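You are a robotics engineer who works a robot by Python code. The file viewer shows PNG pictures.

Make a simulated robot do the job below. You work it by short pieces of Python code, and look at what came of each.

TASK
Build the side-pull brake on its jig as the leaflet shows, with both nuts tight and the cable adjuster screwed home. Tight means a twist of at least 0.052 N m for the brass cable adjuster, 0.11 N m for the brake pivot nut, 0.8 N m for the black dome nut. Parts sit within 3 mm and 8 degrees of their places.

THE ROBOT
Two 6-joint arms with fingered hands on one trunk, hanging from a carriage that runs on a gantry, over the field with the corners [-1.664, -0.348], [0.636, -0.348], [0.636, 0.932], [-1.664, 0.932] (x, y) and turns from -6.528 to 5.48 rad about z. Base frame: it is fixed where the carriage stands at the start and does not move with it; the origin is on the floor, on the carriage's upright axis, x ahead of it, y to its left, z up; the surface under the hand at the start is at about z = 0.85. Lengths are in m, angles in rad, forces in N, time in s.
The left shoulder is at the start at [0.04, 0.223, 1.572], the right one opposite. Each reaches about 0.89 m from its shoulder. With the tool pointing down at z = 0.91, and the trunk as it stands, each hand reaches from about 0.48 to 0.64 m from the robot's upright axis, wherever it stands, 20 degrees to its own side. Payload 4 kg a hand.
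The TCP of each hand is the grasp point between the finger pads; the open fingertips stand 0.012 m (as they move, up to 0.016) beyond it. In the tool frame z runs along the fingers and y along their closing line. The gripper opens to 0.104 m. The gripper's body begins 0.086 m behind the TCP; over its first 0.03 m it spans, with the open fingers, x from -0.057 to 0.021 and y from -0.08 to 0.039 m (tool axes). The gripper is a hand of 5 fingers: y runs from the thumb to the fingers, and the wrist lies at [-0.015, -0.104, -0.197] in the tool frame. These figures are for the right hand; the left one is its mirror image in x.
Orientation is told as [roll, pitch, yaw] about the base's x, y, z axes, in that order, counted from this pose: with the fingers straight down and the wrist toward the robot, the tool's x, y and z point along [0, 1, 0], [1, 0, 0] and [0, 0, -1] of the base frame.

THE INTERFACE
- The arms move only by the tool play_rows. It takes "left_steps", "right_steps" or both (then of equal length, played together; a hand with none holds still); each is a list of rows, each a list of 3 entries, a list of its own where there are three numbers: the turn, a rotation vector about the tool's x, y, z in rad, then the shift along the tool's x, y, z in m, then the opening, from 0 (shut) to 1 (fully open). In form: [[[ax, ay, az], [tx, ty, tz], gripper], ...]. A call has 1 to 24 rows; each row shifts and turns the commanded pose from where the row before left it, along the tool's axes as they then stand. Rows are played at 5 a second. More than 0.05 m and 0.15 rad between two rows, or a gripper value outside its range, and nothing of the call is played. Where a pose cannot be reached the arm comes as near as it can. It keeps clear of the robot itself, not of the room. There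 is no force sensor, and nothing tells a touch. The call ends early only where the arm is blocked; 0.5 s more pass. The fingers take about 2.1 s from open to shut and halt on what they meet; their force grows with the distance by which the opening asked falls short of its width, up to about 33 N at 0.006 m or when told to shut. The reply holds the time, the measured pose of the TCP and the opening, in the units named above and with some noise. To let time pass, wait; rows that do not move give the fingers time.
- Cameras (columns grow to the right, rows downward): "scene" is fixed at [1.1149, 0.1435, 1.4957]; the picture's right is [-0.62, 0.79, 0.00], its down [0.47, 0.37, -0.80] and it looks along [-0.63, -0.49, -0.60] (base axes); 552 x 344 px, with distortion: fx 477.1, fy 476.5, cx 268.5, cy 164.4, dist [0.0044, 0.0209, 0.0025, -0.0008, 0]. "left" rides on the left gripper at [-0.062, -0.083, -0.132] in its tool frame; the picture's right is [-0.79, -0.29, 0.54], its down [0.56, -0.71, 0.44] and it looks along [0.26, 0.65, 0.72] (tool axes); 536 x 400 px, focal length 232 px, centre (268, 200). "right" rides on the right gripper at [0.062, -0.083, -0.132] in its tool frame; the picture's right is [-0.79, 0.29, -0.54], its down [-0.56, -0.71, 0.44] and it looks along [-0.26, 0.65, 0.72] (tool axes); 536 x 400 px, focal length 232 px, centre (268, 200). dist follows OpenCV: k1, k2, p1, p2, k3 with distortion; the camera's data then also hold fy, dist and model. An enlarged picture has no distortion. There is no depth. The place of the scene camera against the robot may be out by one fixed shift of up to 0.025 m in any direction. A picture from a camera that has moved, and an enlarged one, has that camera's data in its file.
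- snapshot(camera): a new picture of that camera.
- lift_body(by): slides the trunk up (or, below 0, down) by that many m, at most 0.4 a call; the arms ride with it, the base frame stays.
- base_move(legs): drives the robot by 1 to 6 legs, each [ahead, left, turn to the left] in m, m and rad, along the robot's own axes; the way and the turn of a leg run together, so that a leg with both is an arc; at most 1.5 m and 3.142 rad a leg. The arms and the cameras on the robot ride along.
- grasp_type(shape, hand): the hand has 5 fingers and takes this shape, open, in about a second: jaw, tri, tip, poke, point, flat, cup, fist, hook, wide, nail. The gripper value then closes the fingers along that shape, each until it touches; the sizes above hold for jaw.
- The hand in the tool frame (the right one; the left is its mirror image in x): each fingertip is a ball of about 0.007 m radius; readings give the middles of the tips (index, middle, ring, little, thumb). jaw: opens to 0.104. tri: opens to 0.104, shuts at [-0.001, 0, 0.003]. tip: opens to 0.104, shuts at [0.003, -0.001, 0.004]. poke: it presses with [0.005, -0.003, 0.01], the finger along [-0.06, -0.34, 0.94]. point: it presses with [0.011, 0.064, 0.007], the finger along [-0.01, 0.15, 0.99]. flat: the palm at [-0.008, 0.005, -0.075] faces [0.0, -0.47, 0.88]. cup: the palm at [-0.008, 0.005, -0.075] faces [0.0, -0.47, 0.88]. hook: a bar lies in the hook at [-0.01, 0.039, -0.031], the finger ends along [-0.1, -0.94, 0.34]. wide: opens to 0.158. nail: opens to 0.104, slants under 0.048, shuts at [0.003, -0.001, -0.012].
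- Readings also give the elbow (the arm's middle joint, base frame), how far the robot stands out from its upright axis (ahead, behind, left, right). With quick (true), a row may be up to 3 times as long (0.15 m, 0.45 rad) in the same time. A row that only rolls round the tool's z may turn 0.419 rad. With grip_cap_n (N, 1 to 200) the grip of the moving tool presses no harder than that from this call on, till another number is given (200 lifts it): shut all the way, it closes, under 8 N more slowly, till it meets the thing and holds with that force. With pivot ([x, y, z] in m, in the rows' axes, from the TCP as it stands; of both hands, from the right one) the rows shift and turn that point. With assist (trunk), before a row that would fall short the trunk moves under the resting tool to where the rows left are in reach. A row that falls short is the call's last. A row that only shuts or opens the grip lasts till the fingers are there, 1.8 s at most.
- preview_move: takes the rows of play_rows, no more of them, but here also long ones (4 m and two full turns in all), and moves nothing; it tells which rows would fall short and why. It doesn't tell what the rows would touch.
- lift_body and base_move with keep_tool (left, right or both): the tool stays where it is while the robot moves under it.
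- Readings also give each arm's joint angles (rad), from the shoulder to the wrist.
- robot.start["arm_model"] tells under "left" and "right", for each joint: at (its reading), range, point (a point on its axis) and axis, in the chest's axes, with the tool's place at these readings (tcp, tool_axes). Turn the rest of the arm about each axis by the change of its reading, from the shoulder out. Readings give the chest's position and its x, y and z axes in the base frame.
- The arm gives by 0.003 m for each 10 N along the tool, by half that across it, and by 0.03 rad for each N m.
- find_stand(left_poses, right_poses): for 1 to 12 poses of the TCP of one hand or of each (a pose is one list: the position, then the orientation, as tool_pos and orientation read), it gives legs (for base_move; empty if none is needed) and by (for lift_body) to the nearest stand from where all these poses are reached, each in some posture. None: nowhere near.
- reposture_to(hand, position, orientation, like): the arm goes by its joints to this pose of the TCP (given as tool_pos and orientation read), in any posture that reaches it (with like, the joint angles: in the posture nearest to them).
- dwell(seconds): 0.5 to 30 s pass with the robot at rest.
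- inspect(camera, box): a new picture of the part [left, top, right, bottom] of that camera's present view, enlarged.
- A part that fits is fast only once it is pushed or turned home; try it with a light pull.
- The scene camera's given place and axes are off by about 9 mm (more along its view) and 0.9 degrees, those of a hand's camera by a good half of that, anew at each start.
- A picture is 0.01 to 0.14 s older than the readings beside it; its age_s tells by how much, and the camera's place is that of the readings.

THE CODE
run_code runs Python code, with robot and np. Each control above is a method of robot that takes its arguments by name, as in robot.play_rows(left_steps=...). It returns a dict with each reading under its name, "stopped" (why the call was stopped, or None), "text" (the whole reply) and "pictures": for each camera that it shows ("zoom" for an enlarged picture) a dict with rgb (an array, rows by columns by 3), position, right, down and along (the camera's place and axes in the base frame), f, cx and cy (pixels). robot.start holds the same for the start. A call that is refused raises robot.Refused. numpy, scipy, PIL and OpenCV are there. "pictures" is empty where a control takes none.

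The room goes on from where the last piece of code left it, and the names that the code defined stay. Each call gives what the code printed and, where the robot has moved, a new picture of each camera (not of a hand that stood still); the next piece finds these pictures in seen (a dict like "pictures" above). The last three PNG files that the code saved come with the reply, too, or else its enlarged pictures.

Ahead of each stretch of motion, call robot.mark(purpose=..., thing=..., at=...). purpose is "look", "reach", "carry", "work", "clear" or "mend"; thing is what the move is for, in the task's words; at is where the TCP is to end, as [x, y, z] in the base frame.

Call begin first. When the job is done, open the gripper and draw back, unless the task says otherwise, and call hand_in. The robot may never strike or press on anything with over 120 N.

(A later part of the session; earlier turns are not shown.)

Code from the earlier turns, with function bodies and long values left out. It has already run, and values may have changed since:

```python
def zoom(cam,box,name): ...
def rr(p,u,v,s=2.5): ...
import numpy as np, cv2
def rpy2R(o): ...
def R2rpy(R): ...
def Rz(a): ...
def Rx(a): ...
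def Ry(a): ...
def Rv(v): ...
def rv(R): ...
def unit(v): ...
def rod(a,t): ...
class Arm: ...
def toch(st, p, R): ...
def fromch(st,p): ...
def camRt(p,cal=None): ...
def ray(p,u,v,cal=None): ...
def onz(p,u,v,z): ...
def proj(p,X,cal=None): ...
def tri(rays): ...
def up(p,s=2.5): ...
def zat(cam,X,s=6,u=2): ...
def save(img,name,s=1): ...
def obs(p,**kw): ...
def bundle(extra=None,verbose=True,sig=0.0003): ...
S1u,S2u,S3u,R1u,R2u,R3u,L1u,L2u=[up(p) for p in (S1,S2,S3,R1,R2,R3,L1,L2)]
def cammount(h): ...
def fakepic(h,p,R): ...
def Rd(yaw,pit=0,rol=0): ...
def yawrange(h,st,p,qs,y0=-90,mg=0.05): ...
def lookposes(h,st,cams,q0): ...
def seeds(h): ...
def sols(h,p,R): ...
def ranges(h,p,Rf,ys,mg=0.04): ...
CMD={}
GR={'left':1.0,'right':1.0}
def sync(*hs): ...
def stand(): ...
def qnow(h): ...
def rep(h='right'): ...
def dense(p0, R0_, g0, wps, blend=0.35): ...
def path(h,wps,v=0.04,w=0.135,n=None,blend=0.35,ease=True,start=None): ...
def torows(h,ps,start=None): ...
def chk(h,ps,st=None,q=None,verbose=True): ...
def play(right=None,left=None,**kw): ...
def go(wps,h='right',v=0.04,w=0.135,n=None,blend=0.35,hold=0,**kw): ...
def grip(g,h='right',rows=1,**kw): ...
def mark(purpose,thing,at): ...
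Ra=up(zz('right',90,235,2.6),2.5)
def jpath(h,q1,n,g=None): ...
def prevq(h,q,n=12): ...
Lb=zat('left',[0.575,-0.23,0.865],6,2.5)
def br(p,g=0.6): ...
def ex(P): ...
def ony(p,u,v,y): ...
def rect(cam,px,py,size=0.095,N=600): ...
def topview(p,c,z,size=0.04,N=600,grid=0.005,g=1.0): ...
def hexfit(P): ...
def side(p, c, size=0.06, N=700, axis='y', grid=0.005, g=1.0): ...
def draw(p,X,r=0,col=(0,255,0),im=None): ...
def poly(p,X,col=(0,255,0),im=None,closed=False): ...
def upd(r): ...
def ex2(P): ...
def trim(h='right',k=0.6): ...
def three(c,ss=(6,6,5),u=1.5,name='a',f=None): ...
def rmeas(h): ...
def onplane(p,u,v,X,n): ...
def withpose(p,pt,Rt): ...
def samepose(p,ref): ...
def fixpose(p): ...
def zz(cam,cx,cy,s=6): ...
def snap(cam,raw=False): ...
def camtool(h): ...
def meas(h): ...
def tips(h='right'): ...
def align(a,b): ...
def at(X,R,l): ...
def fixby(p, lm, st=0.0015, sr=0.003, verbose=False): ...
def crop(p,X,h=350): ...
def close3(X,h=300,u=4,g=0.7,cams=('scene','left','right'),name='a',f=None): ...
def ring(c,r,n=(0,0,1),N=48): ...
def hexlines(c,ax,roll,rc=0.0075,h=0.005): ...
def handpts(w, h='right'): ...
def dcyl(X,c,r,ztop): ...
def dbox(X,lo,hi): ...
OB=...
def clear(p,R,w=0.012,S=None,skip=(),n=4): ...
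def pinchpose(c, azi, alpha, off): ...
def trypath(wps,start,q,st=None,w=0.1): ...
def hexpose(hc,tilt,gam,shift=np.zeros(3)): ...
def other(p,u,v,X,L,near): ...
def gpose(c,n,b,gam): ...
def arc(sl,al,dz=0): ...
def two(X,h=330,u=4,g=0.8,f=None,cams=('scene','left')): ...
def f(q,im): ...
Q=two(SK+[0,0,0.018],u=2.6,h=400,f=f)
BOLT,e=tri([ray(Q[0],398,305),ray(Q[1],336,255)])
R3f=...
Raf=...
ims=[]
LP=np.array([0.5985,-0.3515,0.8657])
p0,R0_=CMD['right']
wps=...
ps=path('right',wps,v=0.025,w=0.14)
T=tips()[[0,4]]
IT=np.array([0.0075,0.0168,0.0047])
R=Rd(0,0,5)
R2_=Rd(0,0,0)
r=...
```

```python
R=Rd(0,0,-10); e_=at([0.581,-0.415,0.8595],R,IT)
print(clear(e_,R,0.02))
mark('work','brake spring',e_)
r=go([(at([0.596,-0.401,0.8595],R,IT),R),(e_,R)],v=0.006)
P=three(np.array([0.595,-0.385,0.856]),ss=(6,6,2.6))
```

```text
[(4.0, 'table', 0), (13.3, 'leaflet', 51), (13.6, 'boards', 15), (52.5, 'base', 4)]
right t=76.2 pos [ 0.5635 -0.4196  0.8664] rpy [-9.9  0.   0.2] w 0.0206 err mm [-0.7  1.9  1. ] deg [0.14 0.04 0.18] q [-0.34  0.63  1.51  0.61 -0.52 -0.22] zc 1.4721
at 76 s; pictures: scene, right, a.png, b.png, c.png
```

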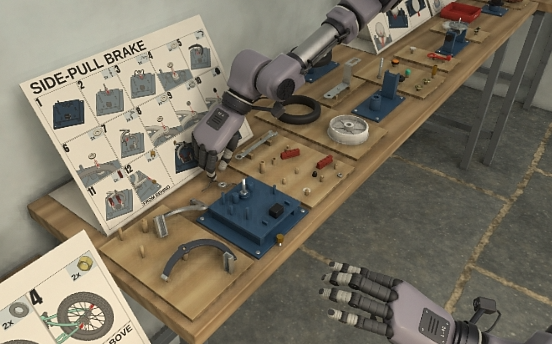

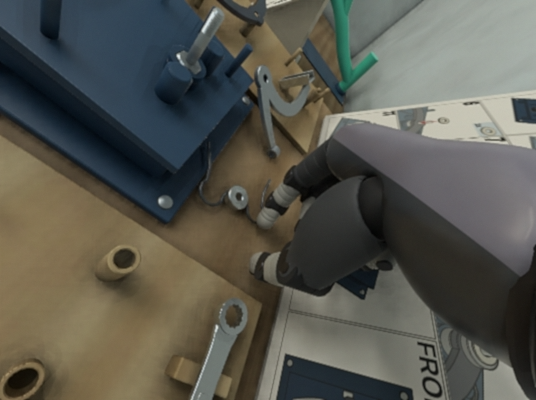

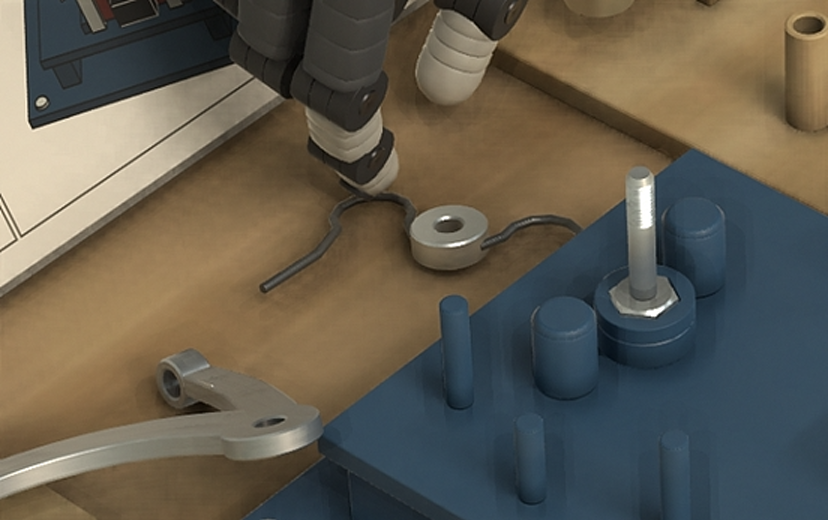

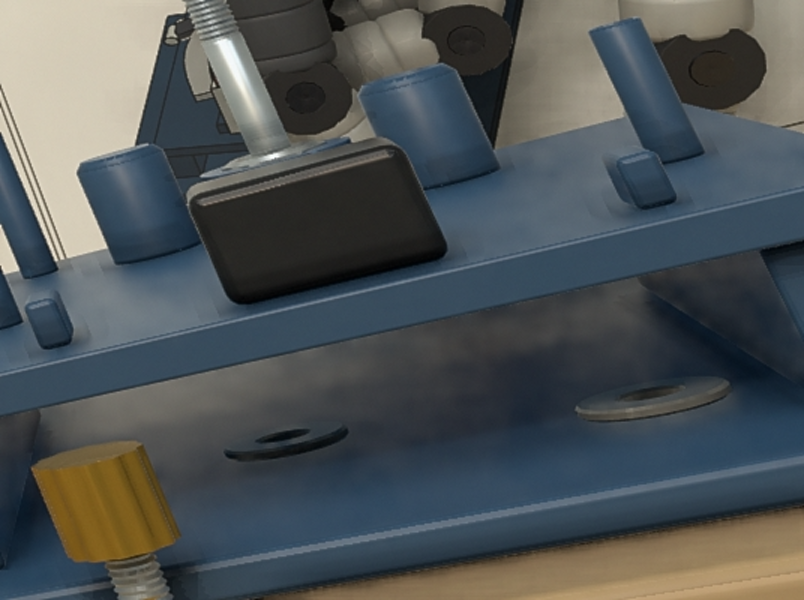

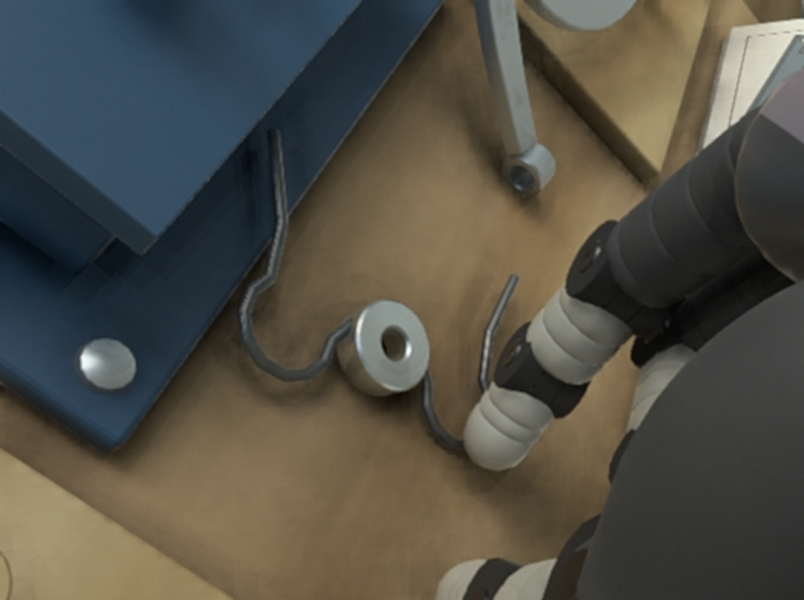

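```python
Pr=fixby(P[2],[(106,363,'rivBR'),(146,252,'topBR')],verbose=True)
col,e=tri([ray(P[0],449,225),ray(Pr,394,343)]); print('collar',col,e)
l1,e=tri([ray(P[0],264,290),ray(Pr,513,277)]); print('near leg',l1,e)
l2=onz(Pr,276,131,0.860); print('far leg',l2)
fdir=(l1+l2)/2-col; print('f',np.degrees(np.arctan2(fdir[1],fdir[0])),np.linalg.norm(l1-l2),np.linalg.norm(fdir))
print('apex near',tri([ray(P[0],404,204),ray(Pr,440,435)]),'far',tri([ray(P[0],528,221),ray(Pr,308,375)]))
p0,R=CMD['right']
mark('reach','brake spring',col)
go([(p0+[0.002,0.003,0.025],R),(np.array([col[0],col[1]-0.003,0.897]),Rd(-3),0.5)],v=0.02)
r=upd(robot.grasp_type(shape='nail',hand='right')); GR['right']=1.0
r=grip(0.25); print(r['right_fingertips'])
P=three(col+[0,0,0.025],ss=(5,5,3),u=2)
```

```text
fix [ 0.0004  0.0013  0.0002 -0.0008  0.0023  0.003 ] [-0.3  1.   0.3 -1. ]
collar [ 0.5836 -0.3847  0.8594] [0.0002 0.0002]
near leg [ 0.6242 -0.4041  0.8567] [0.0003 0.0003]
far leg [ 0.6041 -0.3441  0.86  ]
f 19.130565331558007 0.06338158268601979 0.03233936183050927
apex near (array([ 0.5785, -0.4047,  0.8527]), array([0.0007, 0.0007])) far (array([ 0.5681, -0.3745,  0.8558]), array([0.0001, 0.0001]))
right t=77.7 pos [ 0.5831 -0.3866  0.8977] rpy [-0.2 -0.1 -3. ] w 0.0487 err mm [-0.5  1.1  0.7] deg [-0.19 -0.05 -0.01] q [-0.35  0.68  1.64  0.72 -0.63 -0.08] zc 1.4721
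right t=81.1 pos [ 0.583  -0.3869  0.8976] rpy [-0.2 -0.1 -3. ] w 0.027 err mm [-0.6  0.8  0.6] deg [-0.2  -0.06  0.  ] q [-0.35  0.68  1.64  0.72 -0.63 -0.08] zc 1.4721
[[0.0077, 0.0188, -0.0123], [-0.0094, -0.0047, -0.0465], [-0.0262, -0.007, -0.0553], [-0.0417, -0.01, -0.0623], [0.0015, -0.0209, -0.013]]
at 81 s; pictures: scene, right, a.png, b.png, c.png
```

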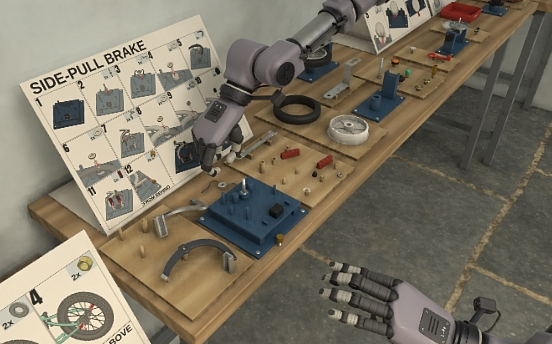

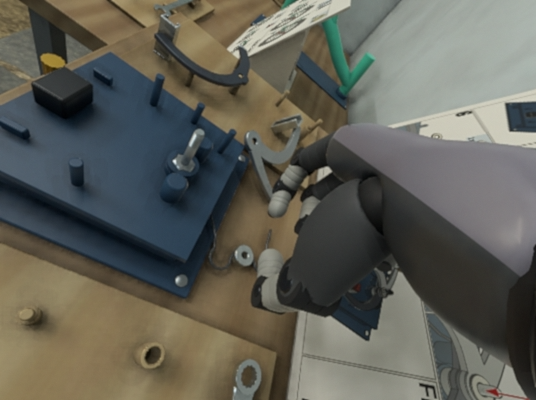

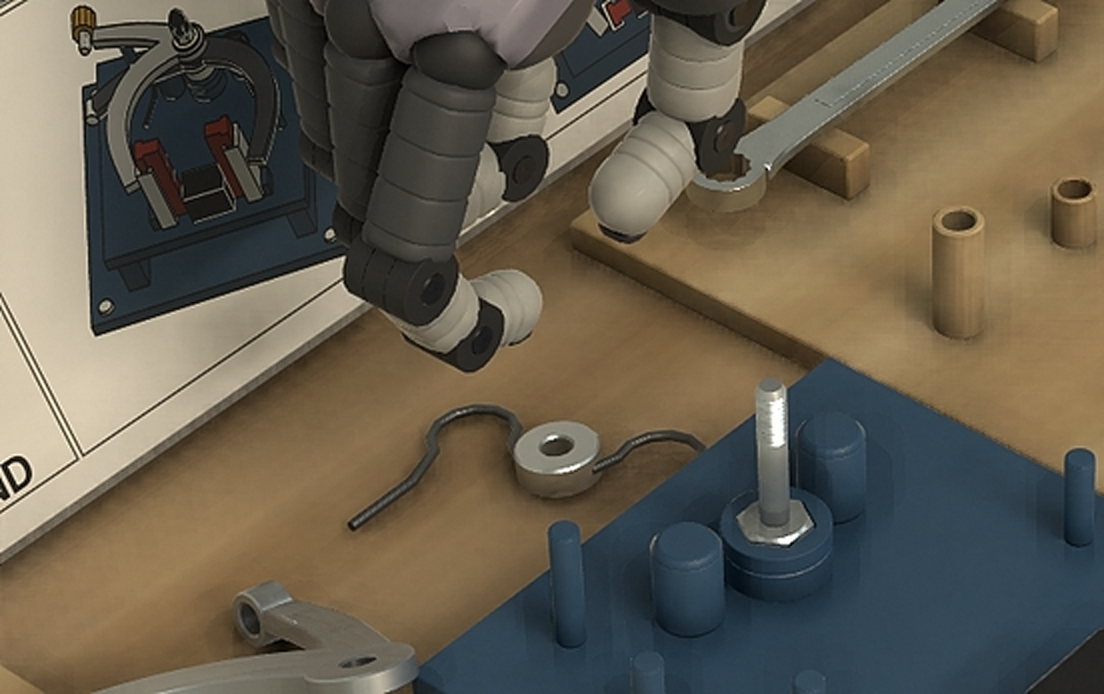

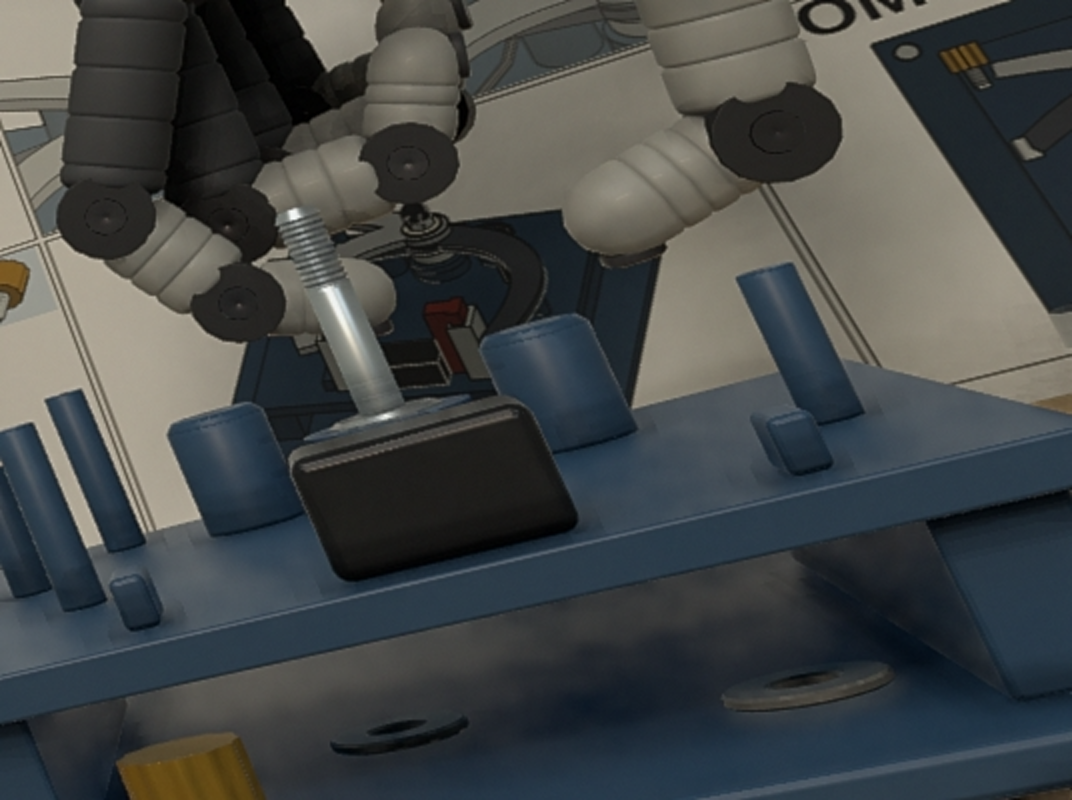

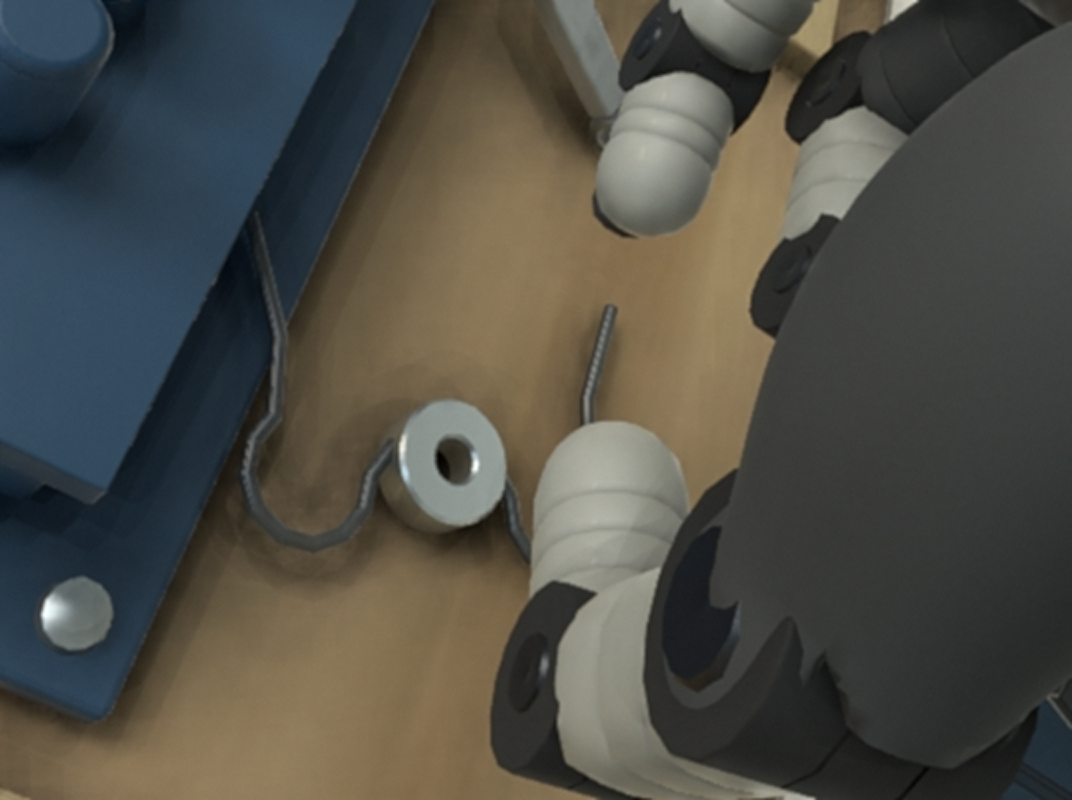

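```python
NO=np.array([0.0045,-0.0015,-0.013])
Pr=fixby(P[2],[(76,612,'rivBR'),(97,495,'topBR')],verbose=True)
col,e=tri([ray(P[0],556,445),ray(Pr,457,460)]); print('collar',col,e)
R=Rd(7); cc=np.array([col[0],col[1]+0.0003,0.8595])
mark('reach','brake spring',at(cc,R,NO))
r=go([(at(cc+[0,0,0.012],R,NO),R),(at(cc,R,NO),R)],v=0.012); print(r['right_fingertips'])
T=tips()[[0,4]]
def fT(q,im): return draw(q,T,0.007,im=im)
Q=close3(cc,h=400,u=3,cams=('scene','right'),f=None)
```

```text
fix [ 0.0011  0.0011  0.0001 -0.0005  0.0021  0.0003] [-0.1  0.3  0.  -0.4]
collar [ 0.5837 -0.3851  0.8585] [0.0002 0.0002]
right t=82.7 pos [ 0.585  -0.388   0.8459] rpy [0.1 0.1 7.1] w 0.0269 err mm [-0.7  1.1 -0.6] deg [0.08 0.11 0.11] q [-0.21  0.62  1.4   1.03 -0.65 -0.61] zc 1.4721
[[0.0087, 0.0201, -0.0112], [-0.0094, -0.0047, -0.0465], [-0.0262, -0.007, -0.0553], [-0.0417, -0.01, -0.0623], [0.0015, -0.0209, -0.013]]
at 83 s; pictures: scene, right, a.png
```

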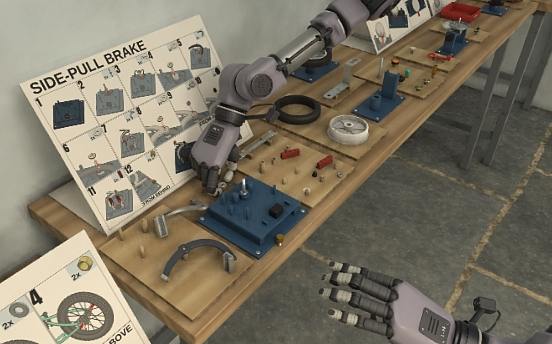

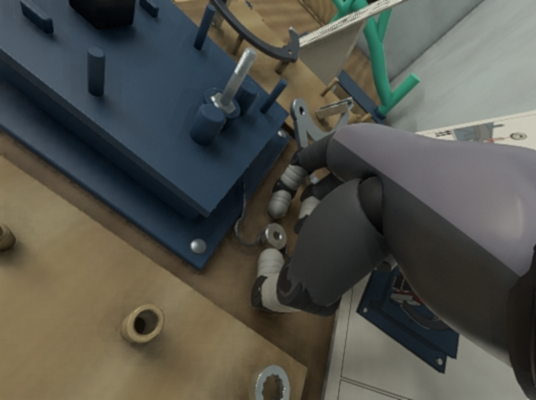

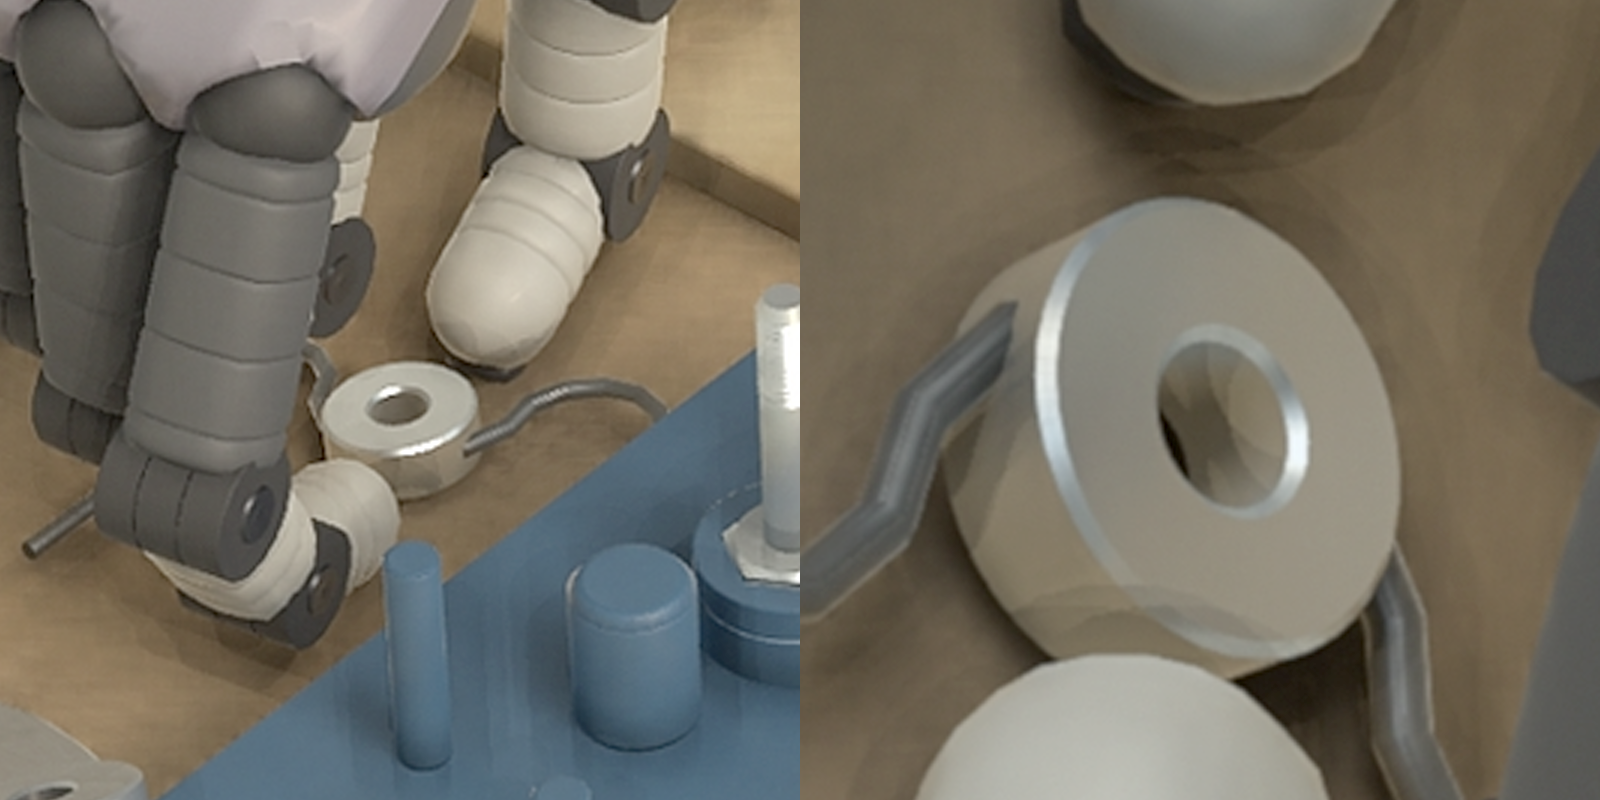

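```python
zr=zat('right',cc,3,2); save(zr,'a')
Zr=fixby(zr,[(*proj(zr,BOLT),BOLT)])
Qr=Q[1]
th,e1_=tri([ray(Q[0],495,300),ray(Qr,325,868)]); ix,e2_=tri([ray(Q[0],345,517),ray(Qr,438,-58)]); c2,e3_=tri([ray(Q[0],399,405),ray(Qr,432,420)])
print(th,e1_,ix,e2_,c2,e3_); print((th+ix)/2-c2, T, T.mean(0))
```

```text
[ 0.5645 -0.3883  0.861 ] [0.0008 0.0008] [ 0.6024 -0.3769  0.8592] [0.0009 0.0009] [ 0.5838 -0.3857  0.859 ] [0.0008 0.0008]
[-0.0004  0.0031  0.0011] [[ 0.6046 -0.378   0.8577]
 [ 0.5648 -0.3901  0.8595]] [ 0.5847 -0.384   0.8586]
at 83 s; pictures: a.png
```

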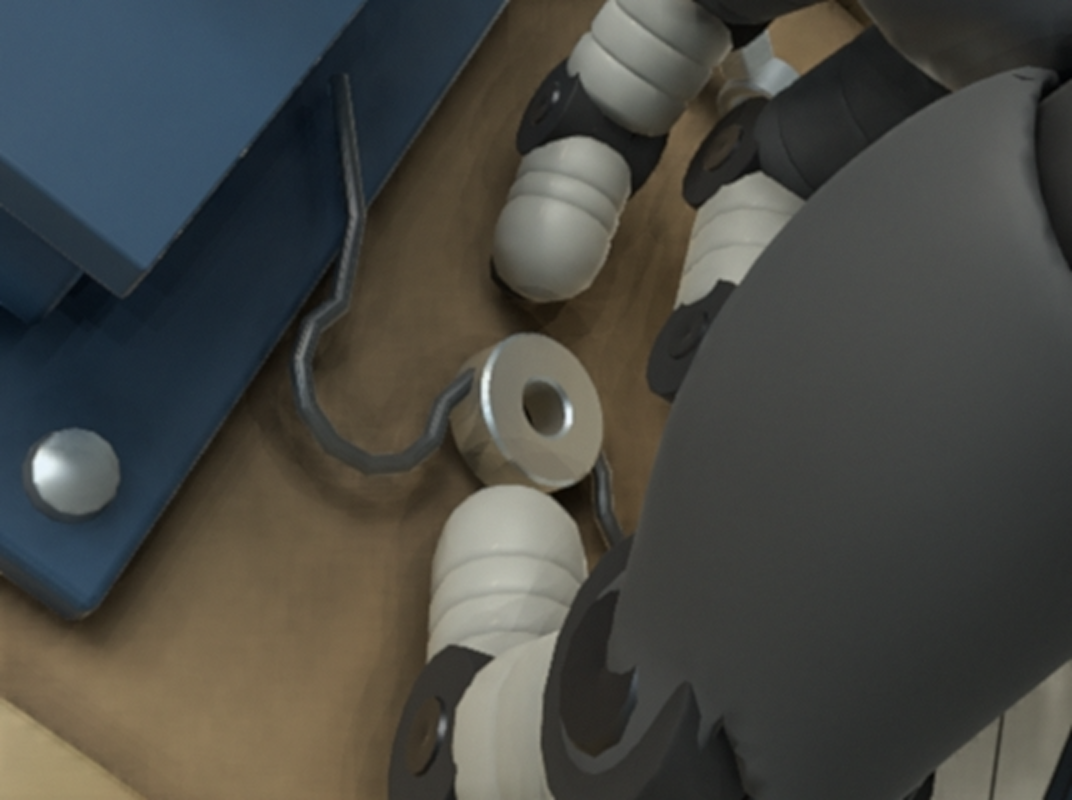

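```python
p0,R=CMD['right']; p1=p0+[0.0004,-0.0027,-0.0025]
play(right=[(p0+[0.0004,-0.0027,-0.0005],R,0.25),(p1,R,0.25),(p1,R,0.25)])
r=grip(0,grip_cap_n=4); print(r['right_fingertips'])
mark('carry','brake spring',p1+[0,0,0.01])
r=go([(p1+[0,-0.002,0.010],R)],v=0.005); print(r['right_fingertips'])
Q=close3(cc+[0,0,0.006],h=400,u=2.4,cams=('scene','right'))
```

```text
right t=83.3 pos [ 0.5844 -0.3921  0.845 ] rpy [0.1 0.2 7. ] w 0.027 err mm [-1.8 -0.3  1. ] deg [ 0.08  0.17 -0.  ] q [-0.2   0.62  1.38  1.04 -0.65 -0.63] zc 1.4722
right t=84.0 pos [ 0.5848 -0.3921  0.8447] rpy [0.1 0.1 7. ] w 0.0186 err mm [-1.3 -0.3  0.7] deg [ 0.08  0.16 -0.01] q [-0.2   0.62  1.38  1.04 -0.65 -0.63] zc 1.4721
[[0.0068, 0.0137, -0.0115], [-0.0094, -0.0047, -0.0465], [-0.0262, -0.007, -0.0553], [-0.0417, -0.01, -0.0623], [0.0012, -0.0173, -0.0128]]
right t=85.3 pos [ 0.5852 -0.3933  0.8548] rpy [0.1 0.1 7.1] w 0.012 err mm [-0.9  0.4  0.8] deg [0.08 0.12 0.07] q [-0.21  0.65  1.42  1.04 -0.66 -0.6 ] zc 1.4721
[[0.0068, 0.0117, -0.012], [-0.0095, -0.0034, -0.0546], [-0.0273, -0.006, -0.0612], [-0.0426, -0.0091, -0.0671], [0.0003, -0.0158, -0.0127]]
at 85 s; pictures: scene, right, a.png
```

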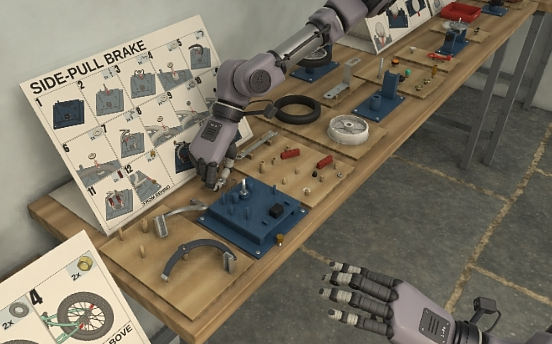

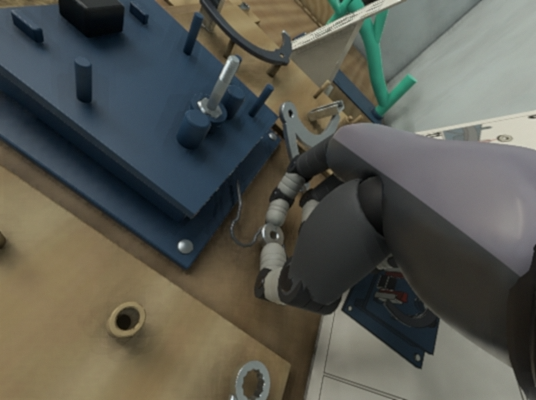

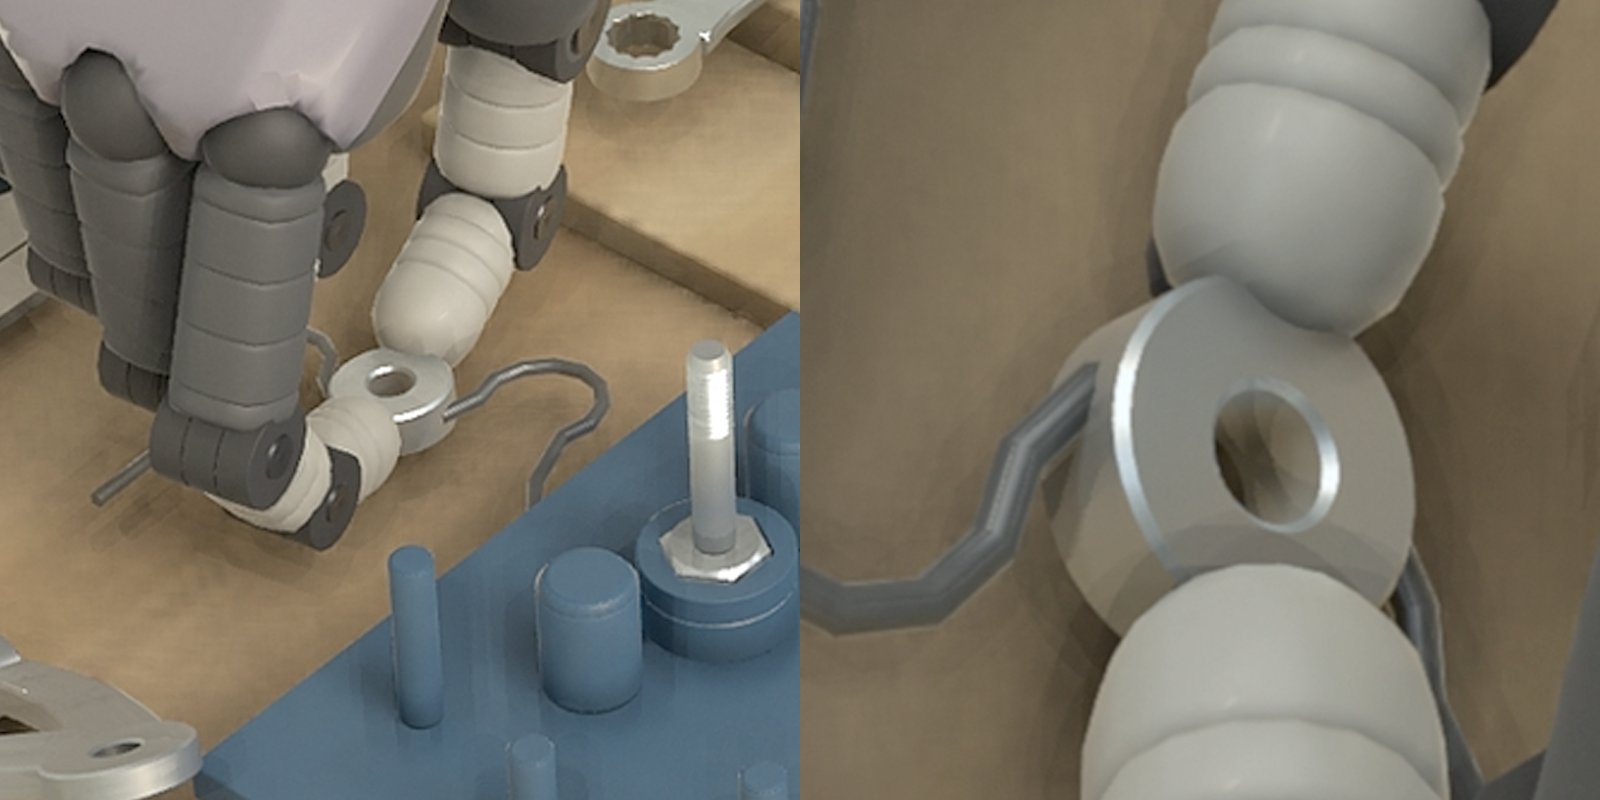

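```python
c2,e=tri([ray(Q[0],391,381),ray(Q[1],476,455)]); pt,Rt=CMD['right']; cl=Rt.T@(c2-pt); print(c2,e,cl)
R=Rd(7+71)@np.eye(3)
tgt=BOLT+[0,0,0.008+0.006]
wps=[(pt+[0,-0.005,0.012],Rt),(pt+[0,-0.003,0.06],Rd(20)),(at(tgt+[-0.005,-0.025,0.008],Rd(60),cl),Rd(60)),(at(tgt,R,cl),R)]
ps=path('right',wps,v=0.025,w=0.13); chk('right',ps); print(min(clear(p,R_,0.02,skip=('table','base','bolt'))[0] for p,R_,g in ps[3:]))
print(robot.preview_move(right_steps=torows('right',ps))['text'][:100])
mark('carry','brake spring',at(tgt-[0,0,0.036],R,cl))
r=play(right=ps); print(r['right_fingertips'])
P=three(tgt+[0,0.005,-0.012],ss=(6,6,2.5),u=2)
```

```text
[ 0.5825 -0.3882  0.867 ] [0.0006 0.0006] [ 0.006  -0.0029 -0.013 ]
right rows 12 maxerr 0.0000 margin 0.45 maxdq 0.13 min|q6| 0.66 qend [ 0.08  0.61  1.46  1.25 -1.56 -1.58]
(20.2, 'postL', 15)
every row is in reach
right fingertips at the last pose, as now bent (base frame): [[0.606, -0.292, 
right t=88.2 pos [ 0.6112 -0.3047  0.9291] rpy [-0.2 -0.2 77.9] w 0.0116 err mm [-0.6 -0.7  0.6] deg [ 0.13 -0.21 -0.12] q [ 0.08  0.61  1.46  1.25 -1.56 -1.58] zc 1.4721
[[0.0068, 0.0117, -0.012], [-0.0095, -0.0034, -0.0546], [-0.0273, -0.006, -0.0612], [-0.0421, -0.0091, -0.0679], [-0.0004, -0.0169, -0.0124]]
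at 88 s; pictures: scene, right, a.png, b.png, c.png
```

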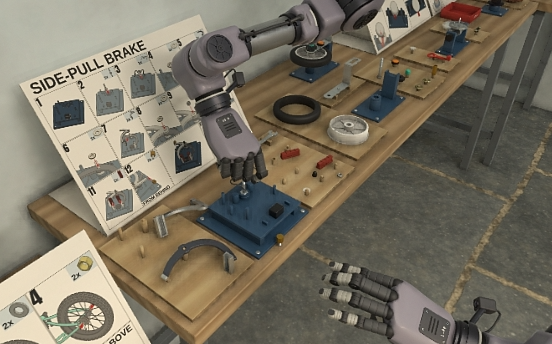

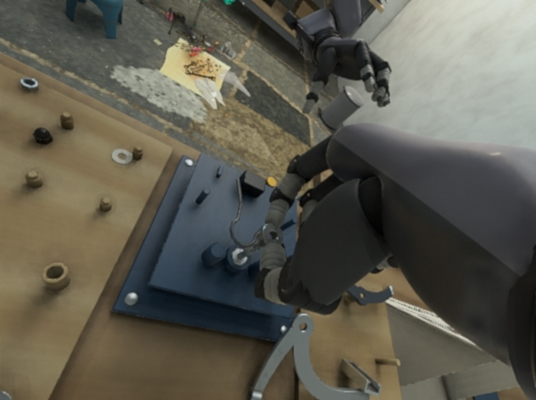

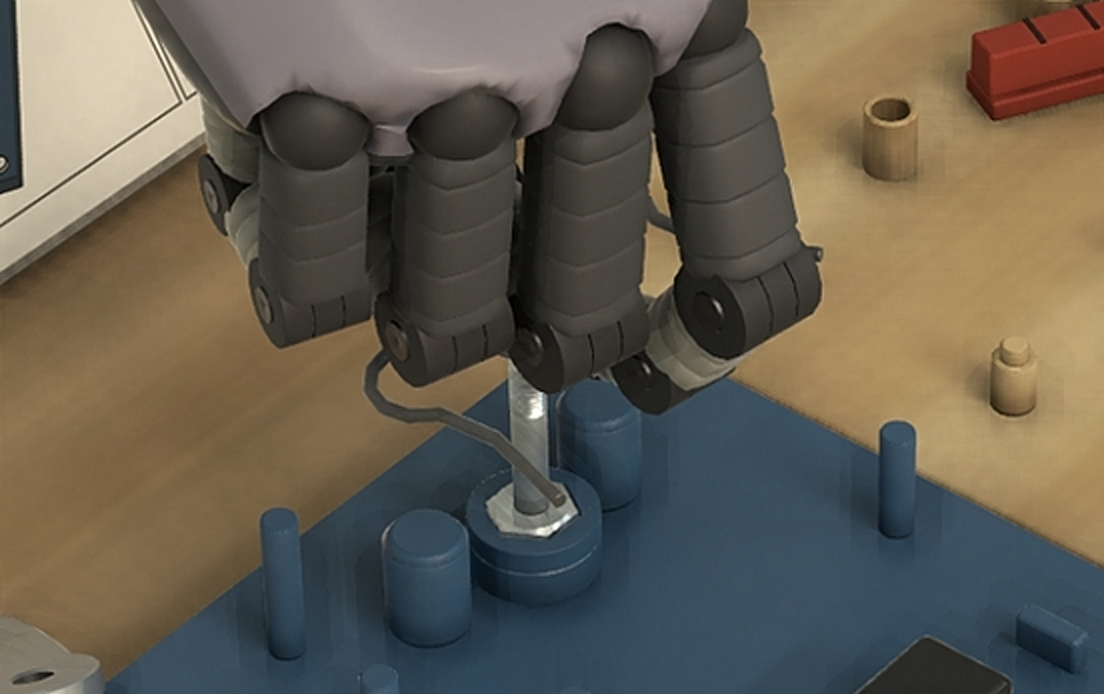

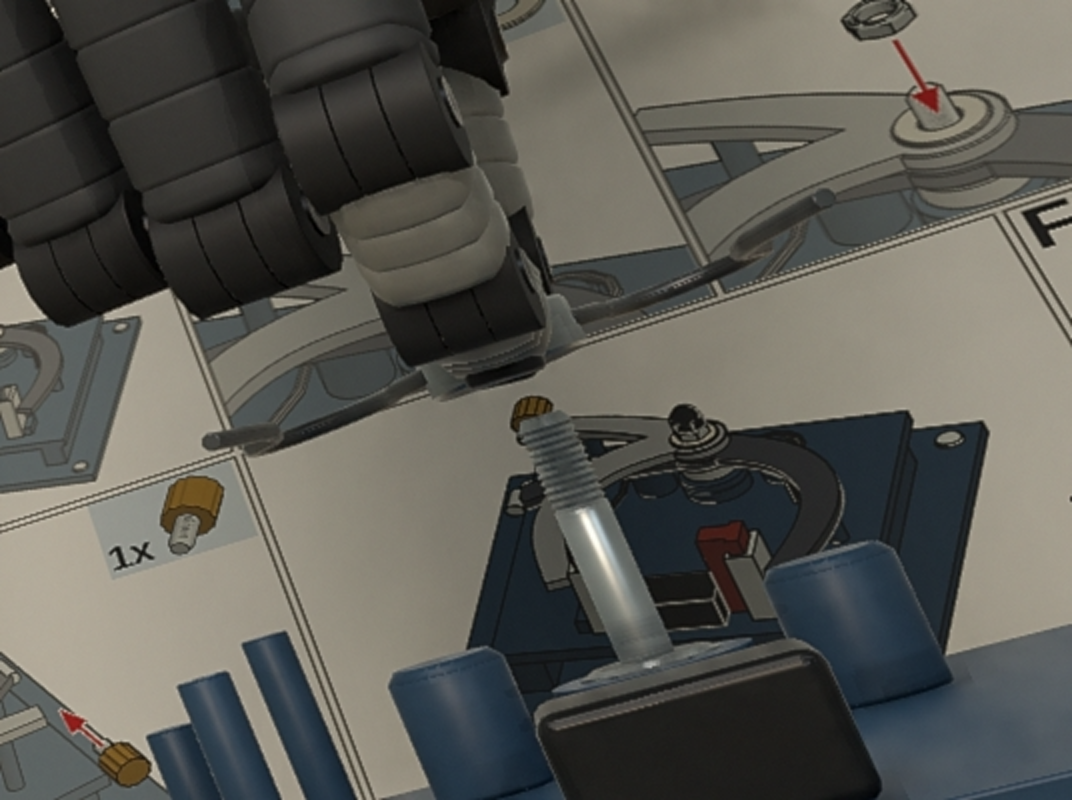

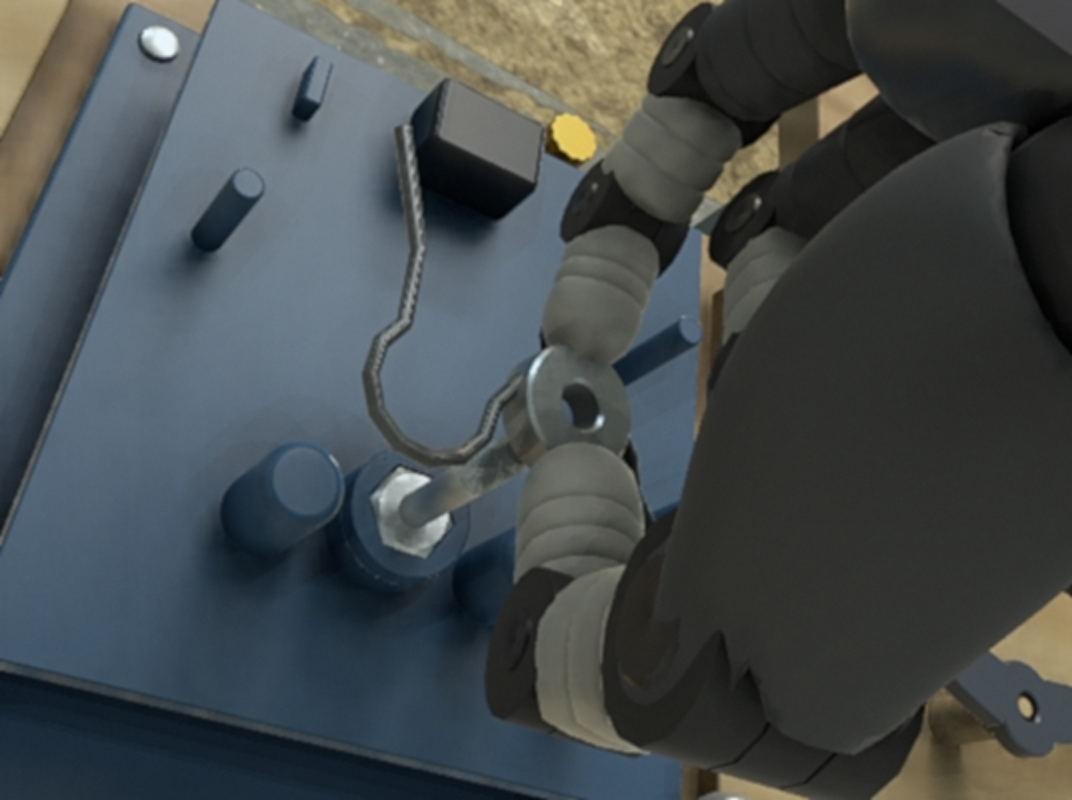

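```python
Pr=fixby(P[2],[(247,185,'pinD'),(306,480,'postR'),(686,331,'pinC'),(160,42,'rivFR'),(573,137,'adjtop'),(1026,706,'darkhole')],verbose=True)
lR,e=tri([ray(P[0],818,254),ray(P[1],822,198),ray(Pr,403,130)]); print(lR,e)
lL,e=tri([ray(P[0],558,497),ray(P[1],212,441)]); print(lL,e)
ct,e=tri([ray(P[1],492,318),ray(Pr,581,405)]); print('coll top',ct,e)
print('coll bottom by left',ony(P[1],512,371,-0.3057),ony(P[1],440,400,-0.3057),ony(P[1],583,342,-0.3057),ony(P[1],562,295,-0.3057))
ap=tri([ray(P[0],370,385),ray(P[1],238,449)]); print('loop L side',ap, 'loop R side',tri([ray(Pr,371,378),ray(P[1],738,255)]))
print('head',np.degrees(np.arctan2(*(lL-lR)[1::-1])),'roll',np.degrees(np.arcsin(unit(lL-lR)[2])),(lL+lR)/2-ct)
save(np.hstack([side(P[1],(0.6053,-0.3057,0.93),0.04,700),topview(Pr,(0.6053,-0.3057),ct[2],0.04,700)]),'a')
```

```text
fix [ 0.0029 -0.0034 -0.0004 -0.0001  0.0006  0.0015] [-0.   0.  -0.5  0.1  0.3 -0.   0.2 -0.   0.1  0.1  0.1 -0.2]
[ 0.5732 -0.2737  0.9414] [0.0001 0.0003 0.0003]
[ 0.6382 -0.2713  0.9365] [0. 0.]
coll top [ 0.6064 -0.3038  0.9413] [0.0006 0.0006]
coll bottom by left [ 0.6063 -0.3057  0.934 ] [ 0.6147 -0.3057  0.9333] [ 0.5981 -0.3057  0.9347] [ 0.5981 -0.3057  0.9411]
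loop L side (array([ 0.6375, -0.31  ,  0.9362]), array([0.0013, 0.0013])) loop R side (array([ 0.5788, -0.3098,  0.9388]), array([0.0009, 0.0009]))
head 2.087640949068698 roll -4.276565841525418 [-0.0007  0.0314 -0.0024]
at 88 s; pictures: a.png
```

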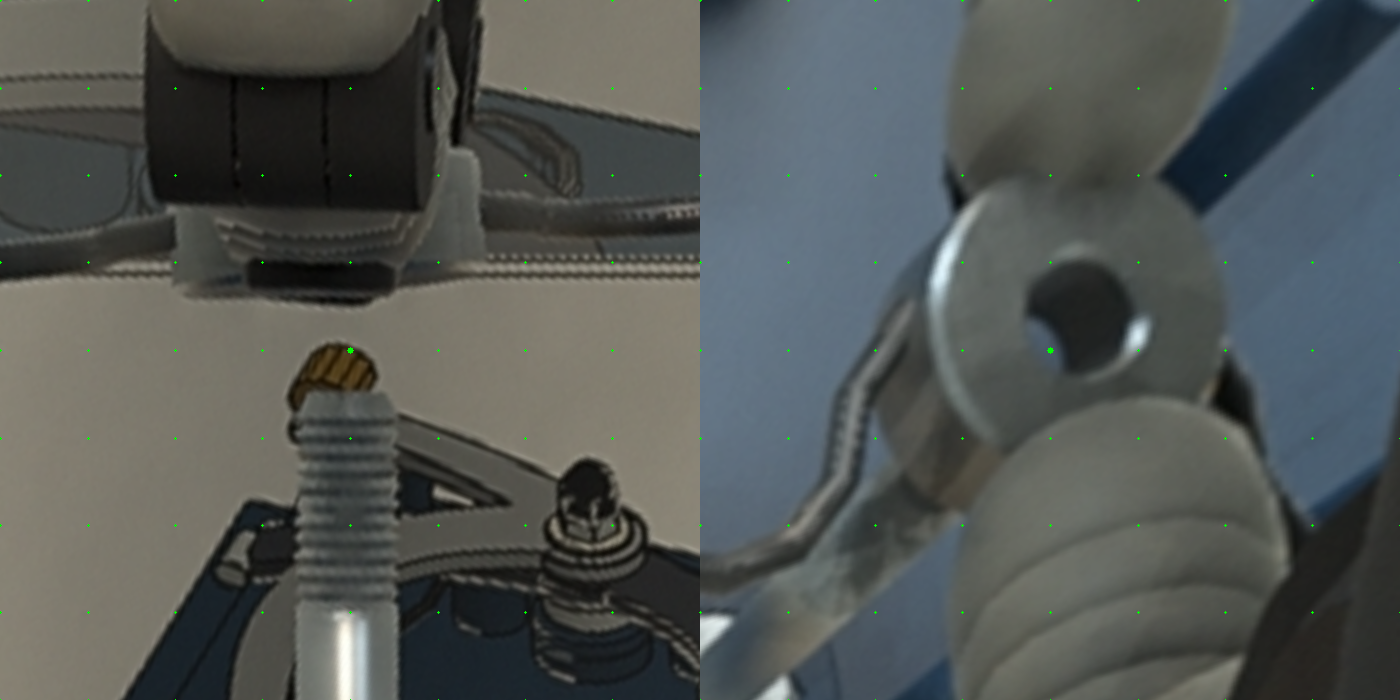

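```python
cb=np.array([0.6064,-0.3037,0.9335]); pt,Rt=CMD['right']; cl=Rt.T@(cb-pt)
R=Rz(np.radians(-2))@Rx(np.radians(-2.5))@Ry(np.radians(-4.3))@Rt
r=go([(at(BOLT+[0,0,0.0018],R,cl),R)],n=3,hold=1)
def views(X,size=0.04,N=620,cams=('scene','left','right'),lm=None,g=0.8,name='a',grid=0.005):
    P=[zat(c,X,6,2) for c in cams]
    save(np.hstack([side(p,X,size,N,'v',grid=grid,g=g) for p in P]),name); return P
P=views(BOLT)
```

```text
right t=89.2 pos [ 0.6095 -0.3068  0.9247] rpy [-4.4  1.6 76.2] w 0.0115 err mm [-1.5 -0.3  0.1] deg [0.05 0.3  0.11] q [ 0.    0.63  1.54  1.25 -1.44 -1.57] zc 1.4721
at 89 s; pictures: scene, right, a.png
```

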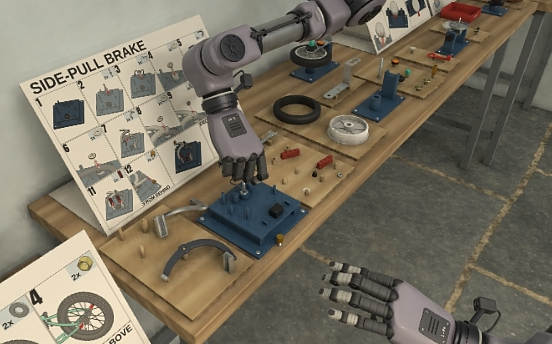

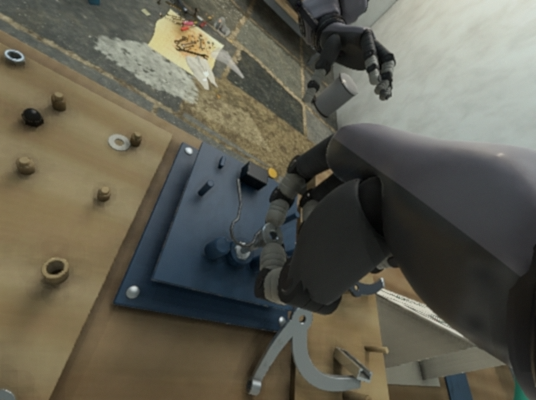

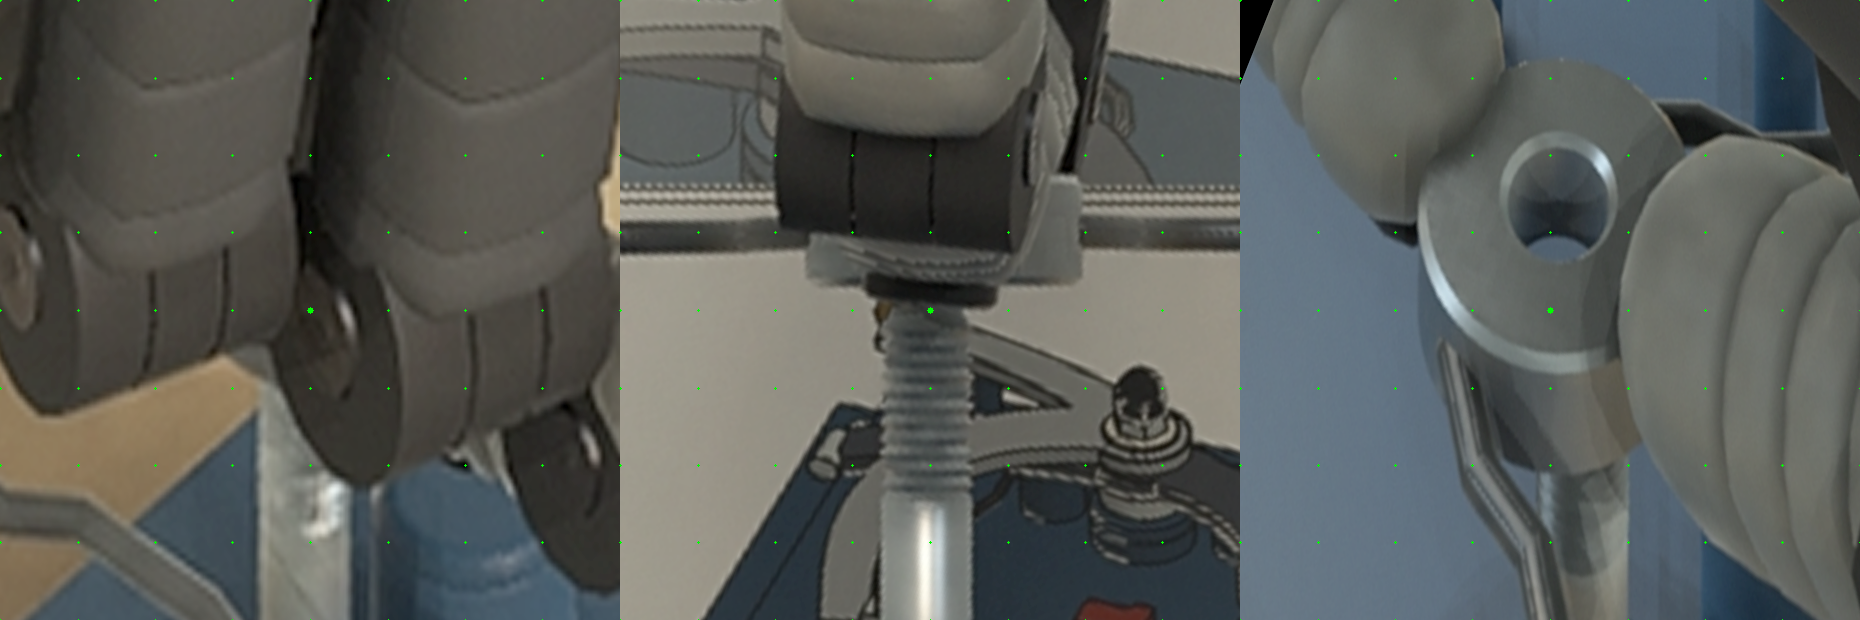

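```python
def nudge(d,h='right',rows=2,R=None,**kw):
    p,R_=CMD[h]; return play(**{h:[(p+np.array(d)*0.001,R_ if R is None else R,GR[h])]*rows},**kw)
nudge([1.1,-1.1,-0.5])
P=views(BOLT,cams=('left','right'))
```

```text
right t=89.7 pos [ 0.6114 -0.3072  0.9236] rpy [-4.5  1.6 76.1] w 0.0115 err mm [-0.7  0.3 -0.5] deg [0.   0.26 0.11] q [ 0.01  0.62  1.53  1.24 -1.44 -1.58] zc 1.4721
at 90 s; pictures: scene, a.png
```

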